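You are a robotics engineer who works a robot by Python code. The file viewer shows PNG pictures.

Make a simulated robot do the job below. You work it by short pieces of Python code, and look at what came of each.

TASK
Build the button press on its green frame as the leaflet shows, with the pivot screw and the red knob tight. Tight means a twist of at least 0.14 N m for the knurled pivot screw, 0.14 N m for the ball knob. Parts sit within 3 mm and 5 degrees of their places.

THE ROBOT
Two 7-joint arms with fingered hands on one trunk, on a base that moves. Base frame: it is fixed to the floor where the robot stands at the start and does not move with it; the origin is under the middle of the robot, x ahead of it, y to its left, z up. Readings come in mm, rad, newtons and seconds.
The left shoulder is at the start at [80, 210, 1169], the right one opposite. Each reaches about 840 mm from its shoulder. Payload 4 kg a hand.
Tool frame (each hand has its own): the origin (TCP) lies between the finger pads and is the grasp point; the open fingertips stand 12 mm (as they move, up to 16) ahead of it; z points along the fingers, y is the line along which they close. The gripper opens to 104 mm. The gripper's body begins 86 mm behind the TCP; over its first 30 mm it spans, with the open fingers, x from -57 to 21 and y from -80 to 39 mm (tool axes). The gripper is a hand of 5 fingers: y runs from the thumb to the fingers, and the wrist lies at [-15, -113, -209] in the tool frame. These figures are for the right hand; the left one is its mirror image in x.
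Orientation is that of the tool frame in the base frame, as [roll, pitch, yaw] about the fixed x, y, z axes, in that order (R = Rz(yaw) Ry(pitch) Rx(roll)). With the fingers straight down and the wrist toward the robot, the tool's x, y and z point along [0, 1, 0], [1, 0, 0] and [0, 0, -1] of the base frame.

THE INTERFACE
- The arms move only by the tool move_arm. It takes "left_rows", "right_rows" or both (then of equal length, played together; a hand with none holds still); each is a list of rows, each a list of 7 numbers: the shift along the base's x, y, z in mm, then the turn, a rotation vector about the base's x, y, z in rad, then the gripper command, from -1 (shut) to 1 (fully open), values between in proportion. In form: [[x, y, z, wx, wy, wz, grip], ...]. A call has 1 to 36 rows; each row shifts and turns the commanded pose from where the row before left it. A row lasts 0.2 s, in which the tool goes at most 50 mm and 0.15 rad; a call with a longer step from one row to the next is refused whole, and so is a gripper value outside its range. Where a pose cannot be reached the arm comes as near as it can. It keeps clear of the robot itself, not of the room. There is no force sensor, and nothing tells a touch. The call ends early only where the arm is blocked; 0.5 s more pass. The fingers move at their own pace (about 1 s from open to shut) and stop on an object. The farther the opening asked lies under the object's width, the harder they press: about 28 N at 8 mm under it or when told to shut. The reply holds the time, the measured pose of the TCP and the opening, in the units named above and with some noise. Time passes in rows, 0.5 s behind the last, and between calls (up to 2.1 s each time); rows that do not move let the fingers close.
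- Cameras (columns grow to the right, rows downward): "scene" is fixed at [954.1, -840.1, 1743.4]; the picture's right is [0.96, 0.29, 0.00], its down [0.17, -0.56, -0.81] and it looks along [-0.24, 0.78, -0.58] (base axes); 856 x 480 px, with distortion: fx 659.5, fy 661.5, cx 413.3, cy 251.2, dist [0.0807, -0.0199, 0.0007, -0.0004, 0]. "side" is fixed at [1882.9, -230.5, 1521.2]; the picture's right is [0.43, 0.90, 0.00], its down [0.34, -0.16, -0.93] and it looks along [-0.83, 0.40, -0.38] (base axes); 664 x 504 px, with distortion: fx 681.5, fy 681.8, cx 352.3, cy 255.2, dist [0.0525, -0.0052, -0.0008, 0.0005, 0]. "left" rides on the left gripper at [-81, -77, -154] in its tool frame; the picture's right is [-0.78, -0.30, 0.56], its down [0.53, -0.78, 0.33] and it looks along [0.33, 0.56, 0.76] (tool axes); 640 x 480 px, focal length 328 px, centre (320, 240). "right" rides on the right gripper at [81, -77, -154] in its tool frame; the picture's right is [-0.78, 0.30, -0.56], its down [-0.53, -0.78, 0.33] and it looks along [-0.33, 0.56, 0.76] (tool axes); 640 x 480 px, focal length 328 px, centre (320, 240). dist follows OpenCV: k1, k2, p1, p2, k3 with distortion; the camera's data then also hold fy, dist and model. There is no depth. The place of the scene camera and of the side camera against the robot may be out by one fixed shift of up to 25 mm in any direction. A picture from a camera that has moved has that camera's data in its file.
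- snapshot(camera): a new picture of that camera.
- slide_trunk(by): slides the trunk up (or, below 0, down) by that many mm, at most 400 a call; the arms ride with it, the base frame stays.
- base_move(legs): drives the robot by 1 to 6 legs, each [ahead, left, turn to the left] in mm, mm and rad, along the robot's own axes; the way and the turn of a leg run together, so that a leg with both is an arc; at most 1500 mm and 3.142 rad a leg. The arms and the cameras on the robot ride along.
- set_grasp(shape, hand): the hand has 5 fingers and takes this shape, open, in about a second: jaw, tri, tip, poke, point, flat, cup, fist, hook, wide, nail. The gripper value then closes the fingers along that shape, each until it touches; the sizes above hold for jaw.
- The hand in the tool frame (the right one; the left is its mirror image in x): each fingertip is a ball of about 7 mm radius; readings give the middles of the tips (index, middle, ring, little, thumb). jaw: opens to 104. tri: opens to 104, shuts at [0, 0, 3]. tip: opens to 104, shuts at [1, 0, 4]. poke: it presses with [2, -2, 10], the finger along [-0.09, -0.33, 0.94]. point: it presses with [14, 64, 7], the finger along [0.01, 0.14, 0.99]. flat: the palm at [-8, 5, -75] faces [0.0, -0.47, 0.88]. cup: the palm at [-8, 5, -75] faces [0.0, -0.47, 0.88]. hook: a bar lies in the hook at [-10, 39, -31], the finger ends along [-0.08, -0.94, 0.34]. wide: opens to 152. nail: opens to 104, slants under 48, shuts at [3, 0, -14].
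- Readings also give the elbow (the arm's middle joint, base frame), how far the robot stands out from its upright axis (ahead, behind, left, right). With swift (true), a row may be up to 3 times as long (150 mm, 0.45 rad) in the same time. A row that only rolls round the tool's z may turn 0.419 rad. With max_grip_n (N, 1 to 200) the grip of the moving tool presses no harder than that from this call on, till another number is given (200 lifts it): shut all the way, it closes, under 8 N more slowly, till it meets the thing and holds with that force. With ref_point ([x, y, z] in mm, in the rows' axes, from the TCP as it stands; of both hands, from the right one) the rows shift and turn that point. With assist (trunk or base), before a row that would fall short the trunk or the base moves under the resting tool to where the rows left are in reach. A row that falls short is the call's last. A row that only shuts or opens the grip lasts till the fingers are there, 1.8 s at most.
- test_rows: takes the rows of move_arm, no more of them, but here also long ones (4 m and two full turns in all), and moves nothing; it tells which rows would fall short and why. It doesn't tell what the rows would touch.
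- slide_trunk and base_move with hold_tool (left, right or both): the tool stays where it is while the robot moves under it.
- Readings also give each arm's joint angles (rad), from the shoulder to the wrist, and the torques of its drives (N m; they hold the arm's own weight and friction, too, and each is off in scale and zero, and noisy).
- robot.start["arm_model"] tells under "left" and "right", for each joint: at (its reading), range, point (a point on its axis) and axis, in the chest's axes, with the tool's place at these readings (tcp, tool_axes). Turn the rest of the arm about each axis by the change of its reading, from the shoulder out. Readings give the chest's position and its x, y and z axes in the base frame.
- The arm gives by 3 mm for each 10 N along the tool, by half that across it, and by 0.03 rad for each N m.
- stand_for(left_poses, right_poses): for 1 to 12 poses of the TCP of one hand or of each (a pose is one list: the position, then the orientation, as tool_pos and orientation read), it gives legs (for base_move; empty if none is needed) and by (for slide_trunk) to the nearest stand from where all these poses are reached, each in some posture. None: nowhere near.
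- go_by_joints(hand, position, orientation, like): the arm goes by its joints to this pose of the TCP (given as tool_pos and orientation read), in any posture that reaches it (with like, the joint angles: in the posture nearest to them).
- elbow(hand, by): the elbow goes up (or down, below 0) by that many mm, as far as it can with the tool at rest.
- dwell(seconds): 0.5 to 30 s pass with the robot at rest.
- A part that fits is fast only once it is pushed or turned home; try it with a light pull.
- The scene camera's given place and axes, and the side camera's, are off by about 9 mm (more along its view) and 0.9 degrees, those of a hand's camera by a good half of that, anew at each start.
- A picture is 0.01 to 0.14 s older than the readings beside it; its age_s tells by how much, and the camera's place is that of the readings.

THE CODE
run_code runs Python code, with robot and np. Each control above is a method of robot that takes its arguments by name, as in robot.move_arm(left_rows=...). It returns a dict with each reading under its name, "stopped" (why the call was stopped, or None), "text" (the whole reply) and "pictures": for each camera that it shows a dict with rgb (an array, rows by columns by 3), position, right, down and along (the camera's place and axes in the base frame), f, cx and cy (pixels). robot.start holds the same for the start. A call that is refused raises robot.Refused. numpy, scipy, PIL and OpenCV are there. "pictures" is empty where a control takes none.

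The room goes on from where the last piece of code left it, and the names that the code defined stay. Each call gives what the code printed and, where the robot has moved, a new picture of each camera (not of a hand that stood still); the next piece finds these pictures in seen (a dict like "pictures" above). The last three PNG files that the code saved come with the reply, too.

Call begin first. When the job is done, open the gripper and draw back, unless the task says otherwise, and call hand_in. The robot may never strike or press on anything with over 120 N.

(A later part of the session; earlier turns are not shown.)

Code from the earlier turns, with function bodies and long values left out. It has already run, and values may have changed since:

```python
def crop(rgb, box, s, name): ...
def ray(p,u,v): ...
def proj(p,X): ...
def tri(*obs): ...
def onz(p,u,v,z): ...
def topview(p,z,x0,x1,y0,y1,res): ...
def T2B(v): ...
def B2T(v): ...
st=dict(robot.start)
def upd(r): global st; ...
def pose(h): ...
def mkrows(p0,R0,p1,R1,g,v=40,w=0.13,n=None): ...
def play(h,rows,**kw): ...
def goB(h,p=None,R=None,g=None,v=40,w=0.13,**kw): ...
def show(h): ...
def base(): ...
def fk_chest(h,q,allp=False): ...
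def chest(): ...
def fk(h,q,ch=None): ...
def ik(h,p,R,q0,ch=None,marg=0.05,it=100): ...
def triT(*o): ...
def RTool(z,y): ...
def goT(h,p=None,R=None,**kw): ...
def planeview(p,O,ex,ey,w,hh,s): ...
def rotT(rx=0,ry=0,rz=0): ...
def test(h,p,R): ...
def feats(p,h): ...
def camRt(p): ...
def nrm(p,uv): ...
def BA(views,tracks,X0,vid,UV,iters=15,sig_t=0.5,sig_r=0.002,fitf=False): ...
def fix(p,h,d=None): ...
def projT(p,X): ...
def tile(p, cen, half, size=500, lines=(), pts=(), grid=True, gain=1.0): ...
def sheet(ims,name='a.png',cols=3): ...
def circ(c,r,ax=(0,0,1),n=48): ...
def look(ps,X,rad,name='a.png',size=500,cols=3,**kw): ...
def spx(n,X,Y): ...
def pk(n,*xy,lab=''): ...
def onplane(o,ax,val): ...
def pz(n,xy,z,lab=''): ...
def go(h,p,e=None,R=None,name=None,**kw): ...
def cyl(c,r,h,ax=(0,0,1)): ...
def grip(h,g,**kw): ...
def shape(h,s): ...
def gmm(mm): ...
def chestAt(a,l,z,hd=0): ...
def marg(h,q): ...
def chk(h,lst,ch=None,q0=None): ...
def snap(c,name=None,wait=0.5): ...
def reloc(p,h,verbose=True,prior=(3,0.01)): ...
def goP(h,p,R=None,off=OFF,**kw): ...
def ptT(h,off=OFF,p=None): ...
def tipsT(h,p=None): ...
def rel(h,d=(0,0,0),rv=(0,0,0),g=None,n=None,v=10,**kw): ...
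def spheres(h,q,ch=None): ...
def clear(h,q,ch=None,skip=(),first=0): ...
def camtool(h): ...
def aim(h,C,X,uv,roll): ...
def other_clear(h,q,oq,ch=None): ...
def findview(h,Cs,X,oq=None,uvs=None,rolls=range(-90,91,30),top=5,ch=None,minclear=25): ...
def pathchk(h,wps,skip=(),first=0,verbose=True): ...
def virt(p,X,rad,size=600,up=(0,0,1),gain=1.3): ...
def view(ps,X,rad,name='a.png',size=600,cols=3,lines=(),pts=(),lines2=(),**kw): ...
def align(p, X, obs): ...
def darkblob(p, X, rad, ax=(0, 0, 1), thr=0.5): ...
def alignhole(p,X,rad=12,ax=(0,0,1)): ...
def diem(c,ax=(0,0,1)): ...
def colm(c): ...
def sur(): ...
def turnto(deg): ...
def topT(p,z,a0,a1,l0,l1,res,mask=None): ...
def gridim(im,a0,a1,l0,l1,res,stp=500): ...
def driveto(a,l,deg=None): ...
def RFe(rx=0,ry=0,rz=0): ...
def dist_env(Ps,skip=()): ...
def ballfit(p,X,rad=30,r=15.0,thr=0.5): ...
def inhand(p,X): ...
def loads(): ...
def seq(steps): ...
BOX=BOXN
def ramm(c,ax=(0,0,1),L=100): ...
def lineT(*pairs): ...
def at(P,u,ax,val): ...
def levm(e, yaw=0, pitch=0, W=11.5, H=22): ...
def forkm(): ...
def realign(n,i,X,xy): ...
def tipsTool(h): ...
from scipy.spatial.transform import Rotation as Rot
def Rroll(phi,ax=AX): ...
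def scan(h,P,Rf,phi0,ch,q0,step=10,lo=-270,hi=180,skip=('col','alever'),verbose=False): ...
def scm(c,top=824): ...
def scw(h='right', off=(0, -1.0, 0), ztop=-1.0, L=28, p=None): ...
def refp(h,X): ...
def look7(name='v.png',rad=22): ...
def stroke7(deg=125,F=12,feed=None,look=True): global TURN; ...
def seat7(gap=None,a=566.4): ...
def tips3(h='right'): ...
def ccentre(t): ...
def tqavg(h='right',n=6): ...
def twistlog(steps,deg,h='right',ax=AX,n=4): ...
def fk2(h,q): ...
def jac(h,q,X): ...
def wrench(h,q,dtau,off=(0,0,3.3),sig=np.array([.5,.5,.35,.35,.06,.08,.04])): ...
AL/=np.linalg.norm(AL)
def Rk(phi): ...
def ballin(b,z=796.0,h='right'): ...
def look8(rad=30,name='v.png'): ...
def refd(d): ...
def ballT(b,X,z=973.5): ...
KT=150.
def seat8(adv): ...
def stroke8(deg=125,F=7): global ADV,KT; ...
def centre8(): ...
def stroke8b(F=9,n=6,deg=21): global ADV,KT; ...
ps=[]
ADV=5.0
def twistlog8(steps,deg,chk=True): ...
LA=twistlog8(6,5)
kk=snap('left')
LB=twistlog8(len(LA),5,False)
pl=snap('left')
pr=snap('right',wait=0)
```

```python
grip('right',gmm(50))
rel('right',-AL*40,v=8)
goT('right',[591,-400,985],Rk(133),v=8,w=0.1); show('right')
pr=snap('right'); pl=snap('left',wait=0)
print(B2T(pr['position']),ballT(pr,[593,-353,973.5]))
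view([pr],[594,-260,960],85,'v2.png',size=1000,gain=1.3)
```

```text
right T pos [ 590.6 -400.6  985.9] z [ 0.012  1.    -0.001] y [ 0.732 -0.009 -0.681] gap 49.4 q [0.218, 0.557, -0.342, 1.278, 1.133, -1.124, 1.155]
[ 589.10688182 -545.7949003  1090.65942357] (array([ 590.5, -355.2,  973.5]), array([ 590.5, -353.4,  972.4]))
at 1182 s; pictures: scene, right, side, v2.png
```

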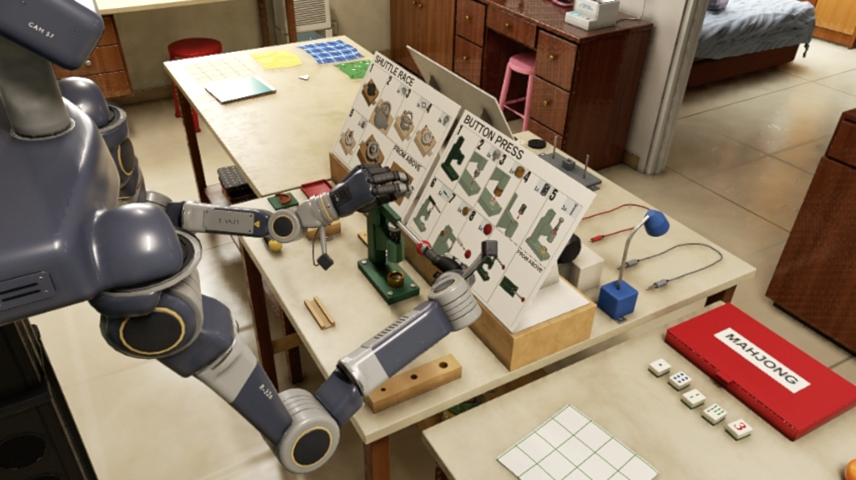

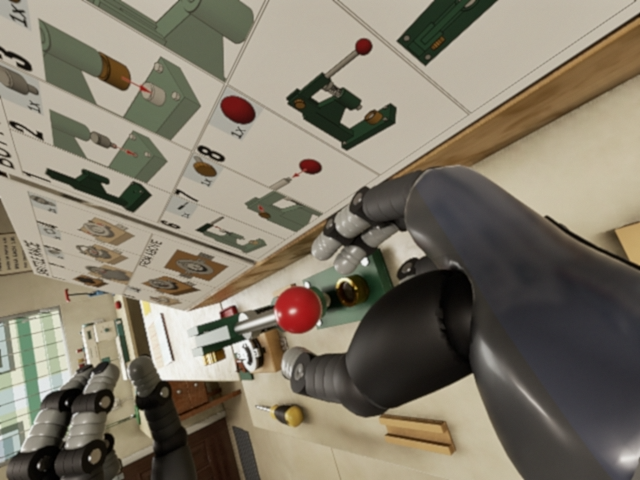

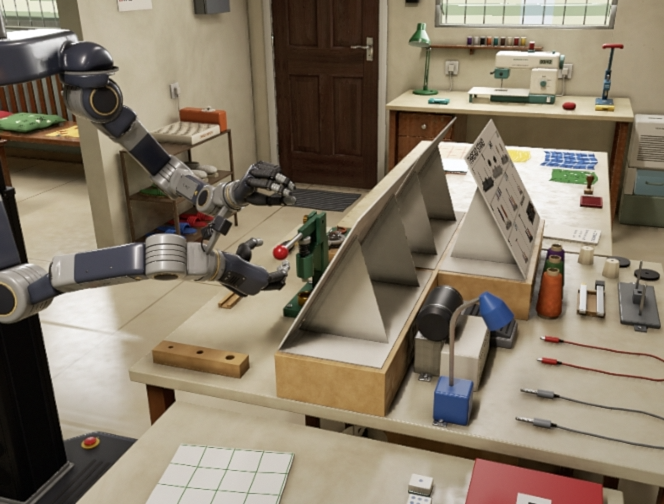

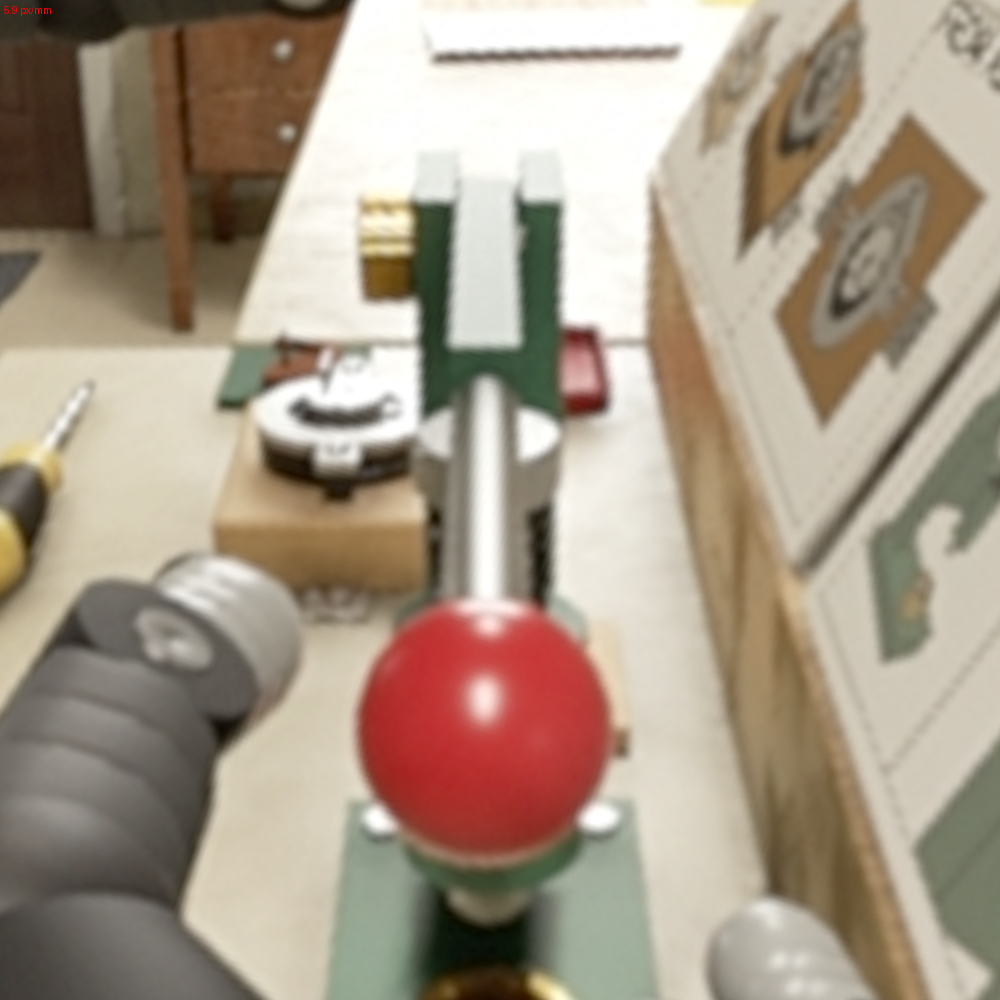

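```python
wpr=[([560,-470,1000],Rk(120)),([440,-520,1020],Rk(100))]
BOX.pop('ball',None); BOX['knob']=([575,-370,957],[607,-337,989])
pathchk('right',wpr)
for pT,R in wpr:
    goT('right',pT,R,v=15,w=0.1)
show('right')
rel('left',(-130,70,-60),v=15); show('left')
pl=snap('left'); pr=snap('right',wait=0)
view([pl],[592,-235,890],150,'v.png',size=1000,gain=1.5)
```

```text
path [ 560 -470 1000] clear (29.4, 'knob') other 128 ik 0.0 [ 0.38  0.43 -0.28  1.42  1.24 -1.2   0.86]
path [ 440 -520 1020] clear (96.4, 'knob') other 168 ik 0.0 [ 0.59  0.05 -0.16  1.78  1.42 -1.38  0.43]
right T pos [ 438.8 -519.6 1020.7] z [ 0.01   1.    -0.005] y [ 0.986 -0.011 -0.167] gap 49.4 q [0.564, 0.042, -0.122, 1.798, 1.415, -1.393, 0.422]
left T pos [ 454.2 -212.2 1009.8] z [ 0.993 -0.015 -0.12 ] y [ 0.093 -0.541  0.836] gap 14.8 q [1.663, 0.922, -2.433, 1.847, -2.145, -0.911, 2.126]
at 1189 s; pictures: scene, right, left, side, v.png
```

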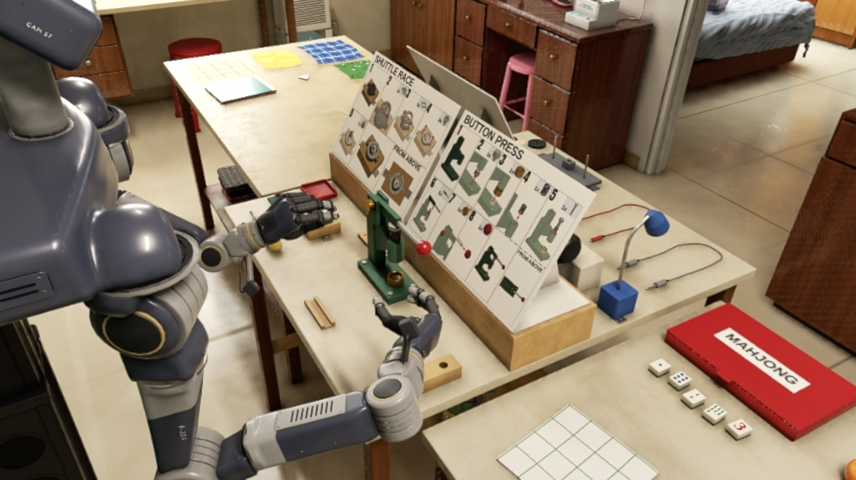

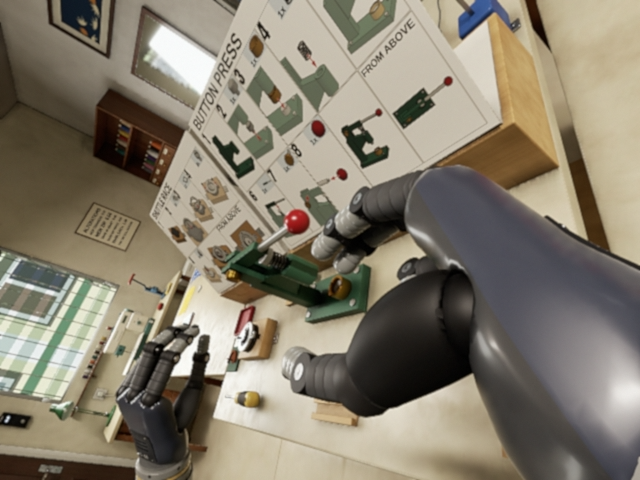

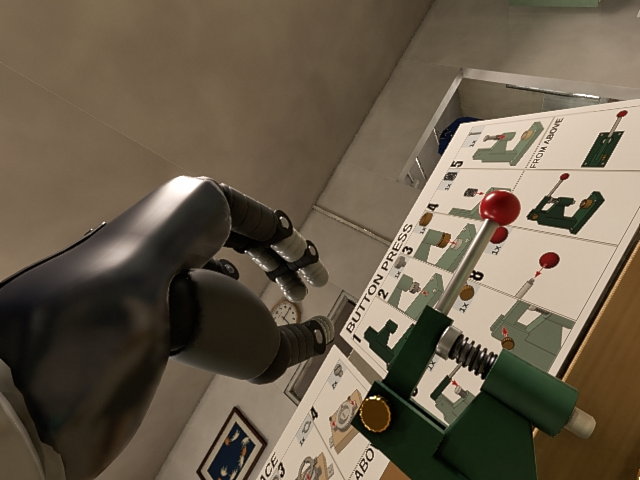

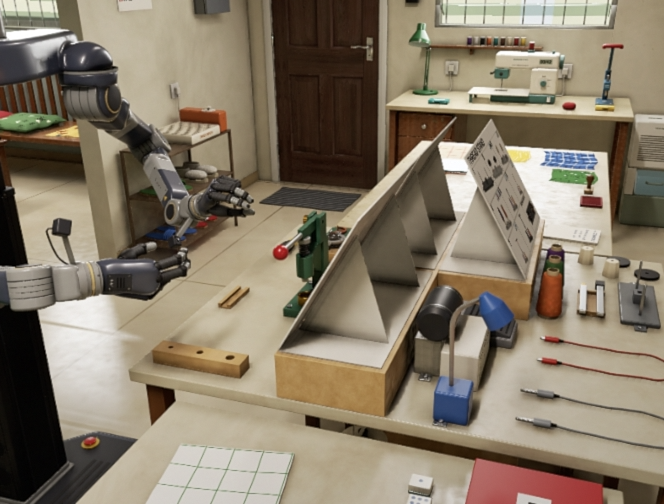

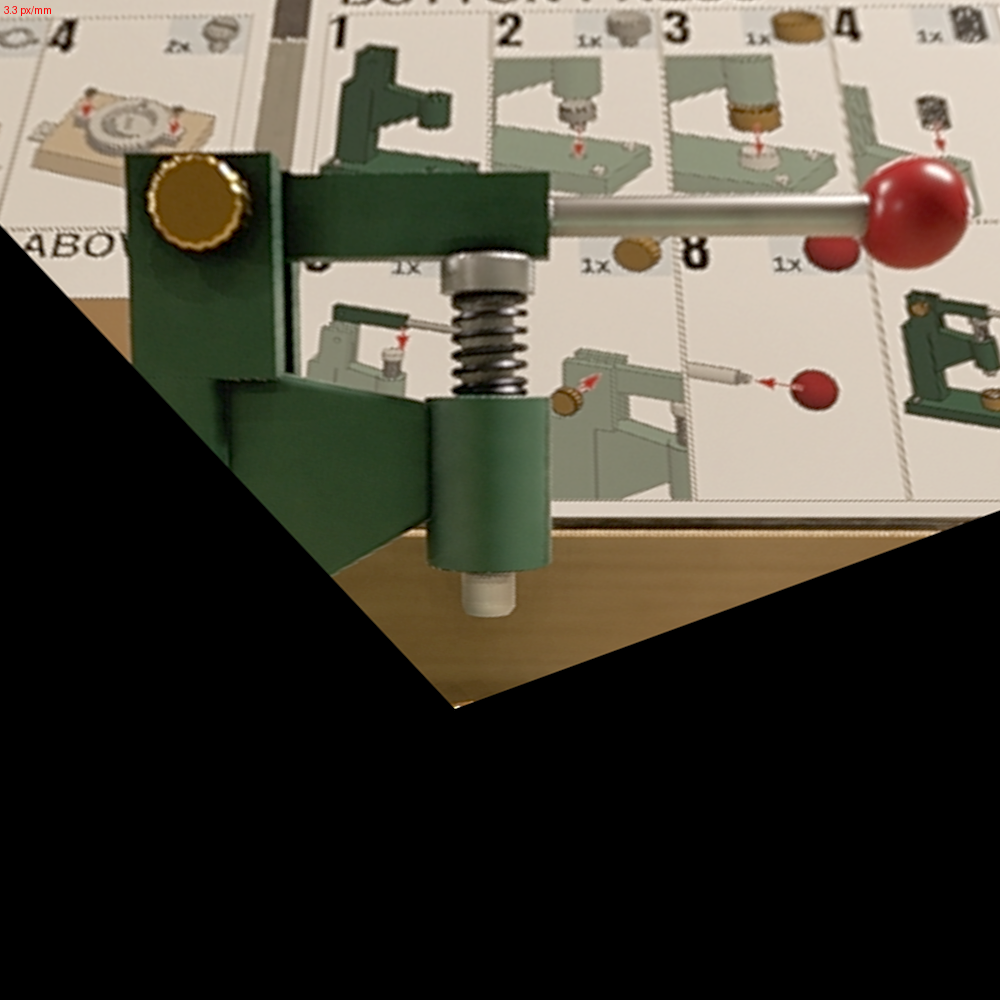

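```python
C=B2T(pl['position'])
Rn=rotT(0,22,0)@pose('left')[1]
pn=C+Rot.from_rotvec([0,np.radians(22),0]).apply(B2T(st['left_tool_pos'])-C)+[0,0,30]
r=pathchk('left',[(pn,Rn)])
if r[0][0]>40 and r[0][1]>50:
    goT('left',pn,Rn,v=15,w=0.1); show('left')
    pl2=snap('left')
    view([pl2],[592,-235,890],135,'v.png',size=1000,gain=1.5)
    view([pl2,pr],[592,-228,812],35,'v2.png',size=600,cols=2,gain=1.5)
```

```text
path [ 477. -212.  971.] clear (85.4, 'screw') other 256 ik 0.0 [ 1.73  0.87 -2.28  1.95 -1.75 -0.38  1.92]
left T pos [ 479.6 -212.9  973.3] z [ 0.875 -0.018 -0.484] y [ 0.399 -0.54   0.741] gap 14.8 q [1.639, 0.953, -2.293, 1.958, -1.644, -0.483, 1.89]
at 1190 s; pictures: scene, left, side, v.png, v2.png
```

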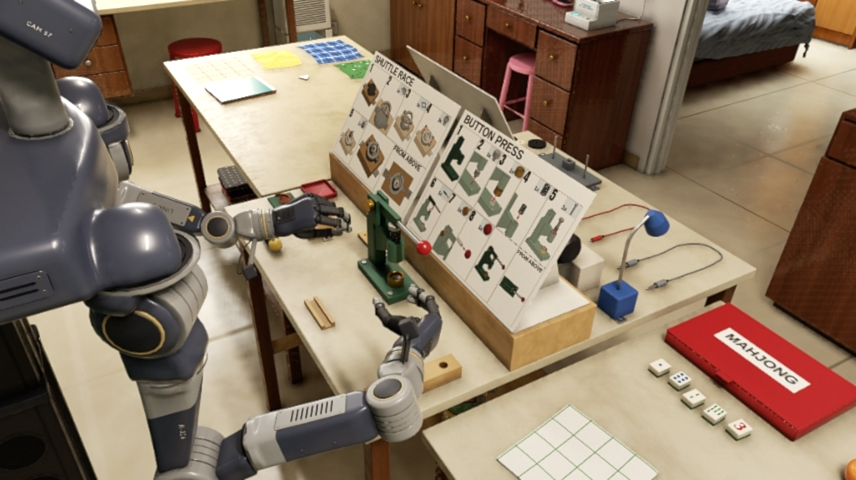

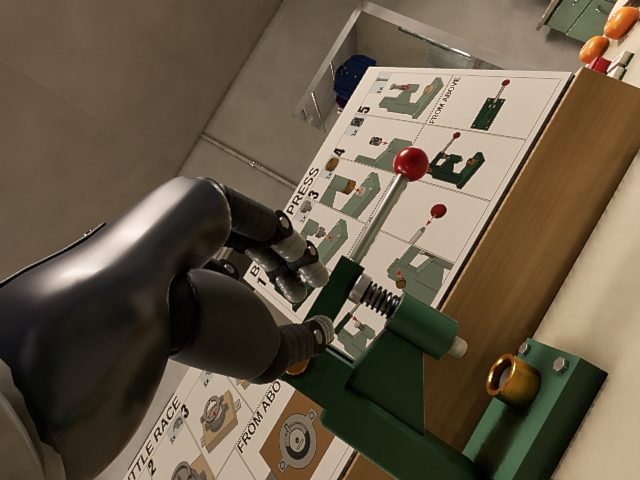

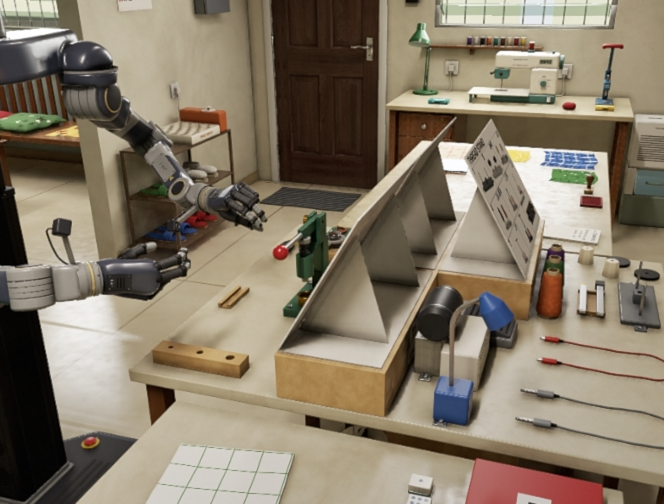

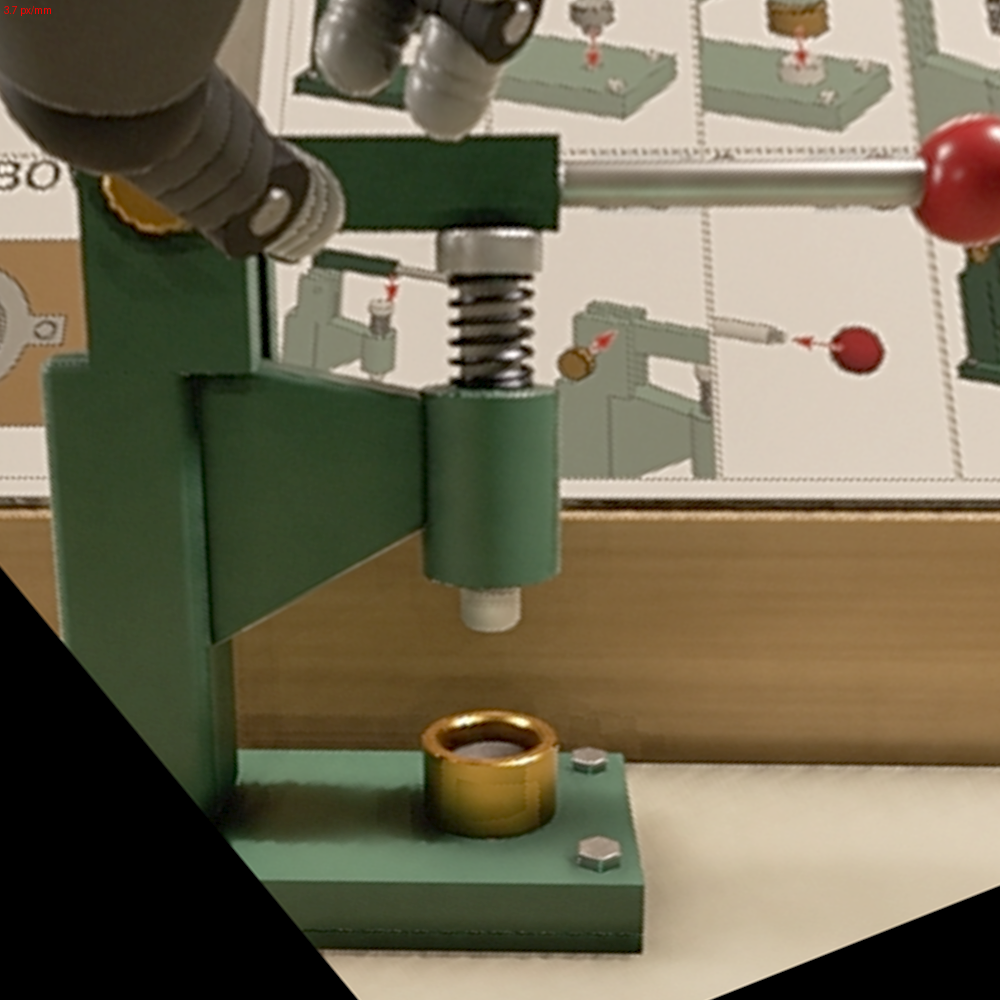

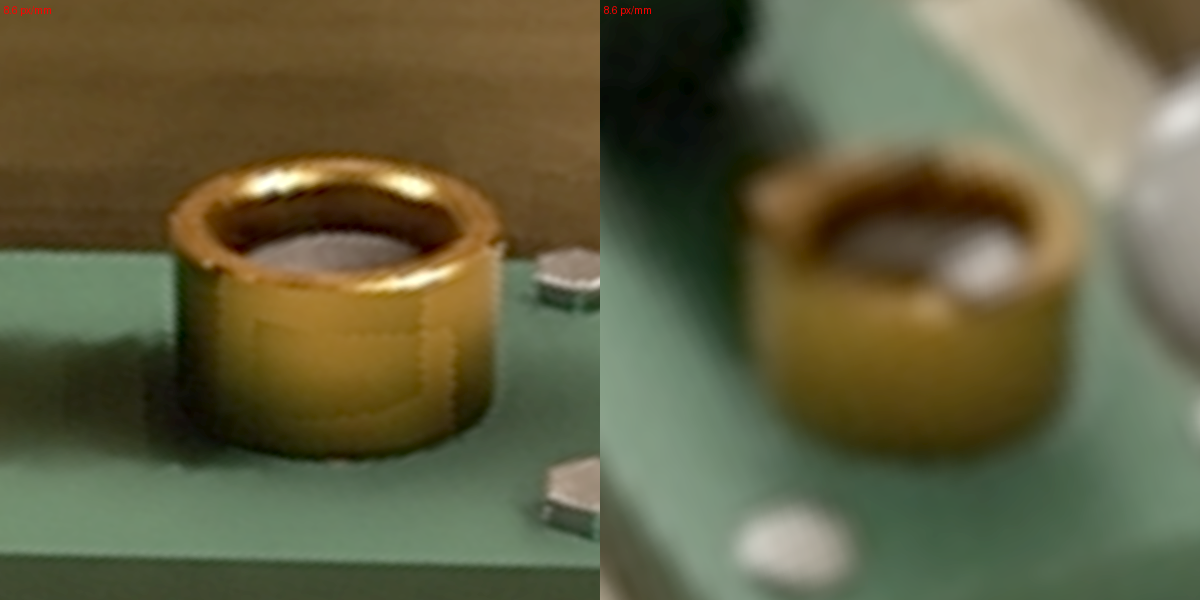

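```python
rel('left',(-45,50,90),v=15)
grip('left',1.0); grip('right',1.0)
upd(robot.dwell(seconds=3))
show('left'); show('right')
for h in ('left','right'): print(h,clear(h,np.array(st[h+'_joint angles'])))
pl=snap('left'); sc=snap('scene'); sd=snap('side')
view([pl,sc,sd],[592,-245,900],160,'v.png',size=520,cols=3,gain=1.3)
```

```text
left T pos [ 433.1 -161.4 1061.9] z [ 0.876 -0.02  -0.483] y [ 0.397 -0.539  0.743] gap 102.9 q [1.747, 1.422, -2.271, 2.239, -1.538, -0.578, 2.087]
right T pos [ 438.6 -518.3 1021.2] z [ 0.012  1.    -0.006] y [ 0.986 -0.013 -0.168] gap 95.6 q [0.562, 0.042, -0.124, 1.789, 1.417, -1.393, 0.415]
left (139.8, 'screw')
right (153.9, 'block')
at 1206 s; pictures: scene, right, left, side, v.png
```

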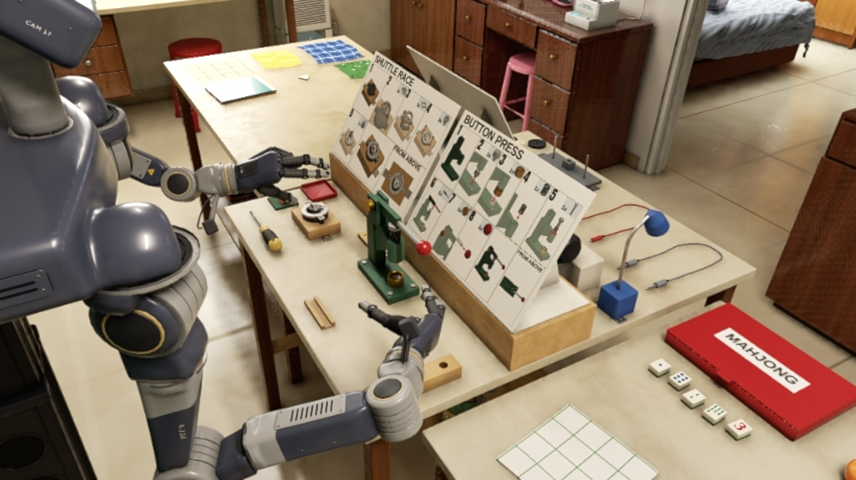

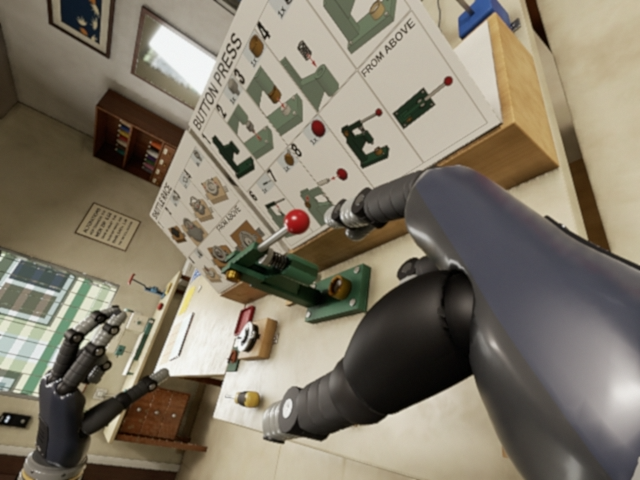

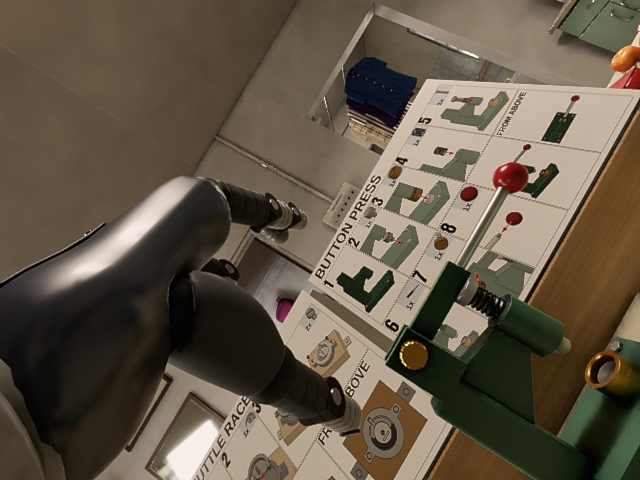

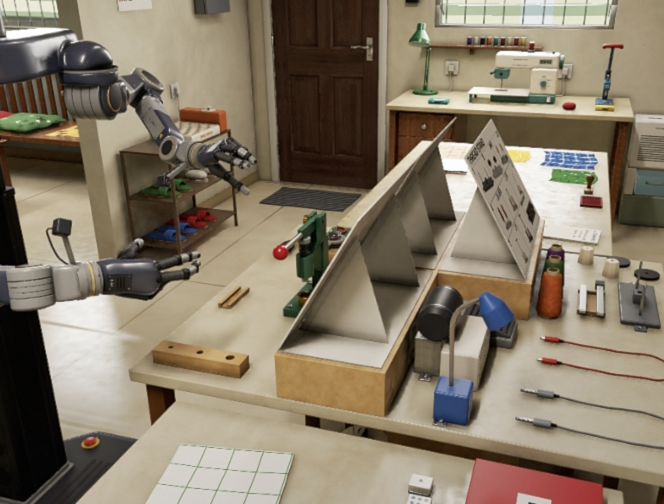

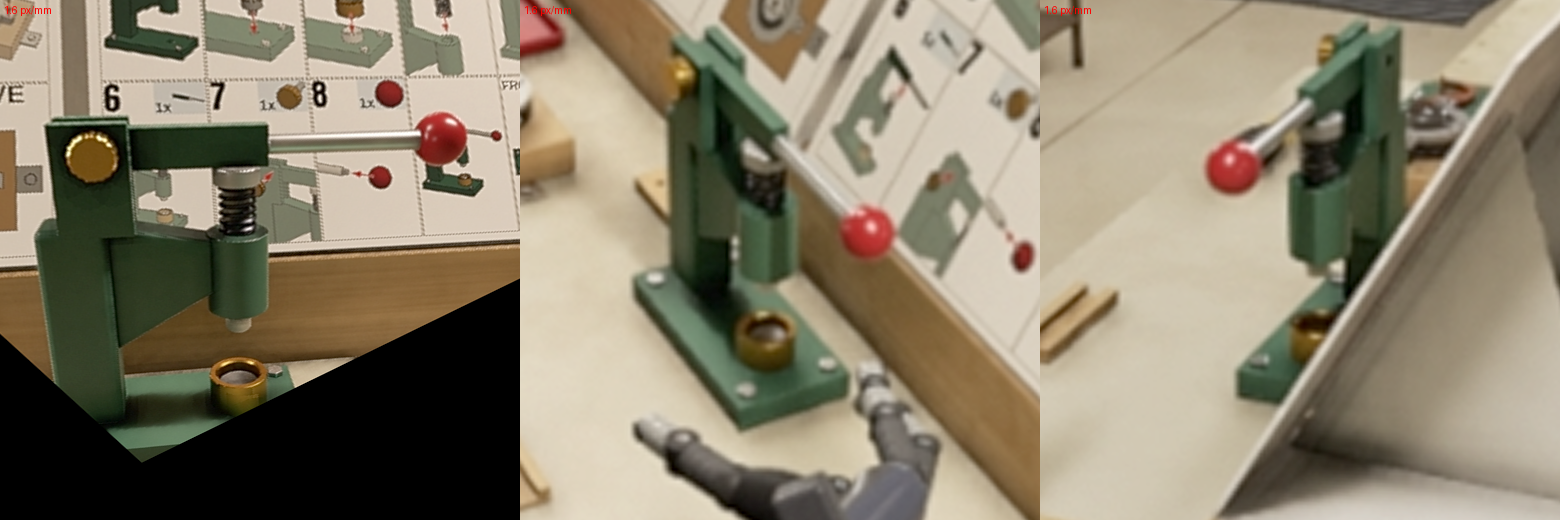

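Request:
hand_in()

```text
Handed in.
```

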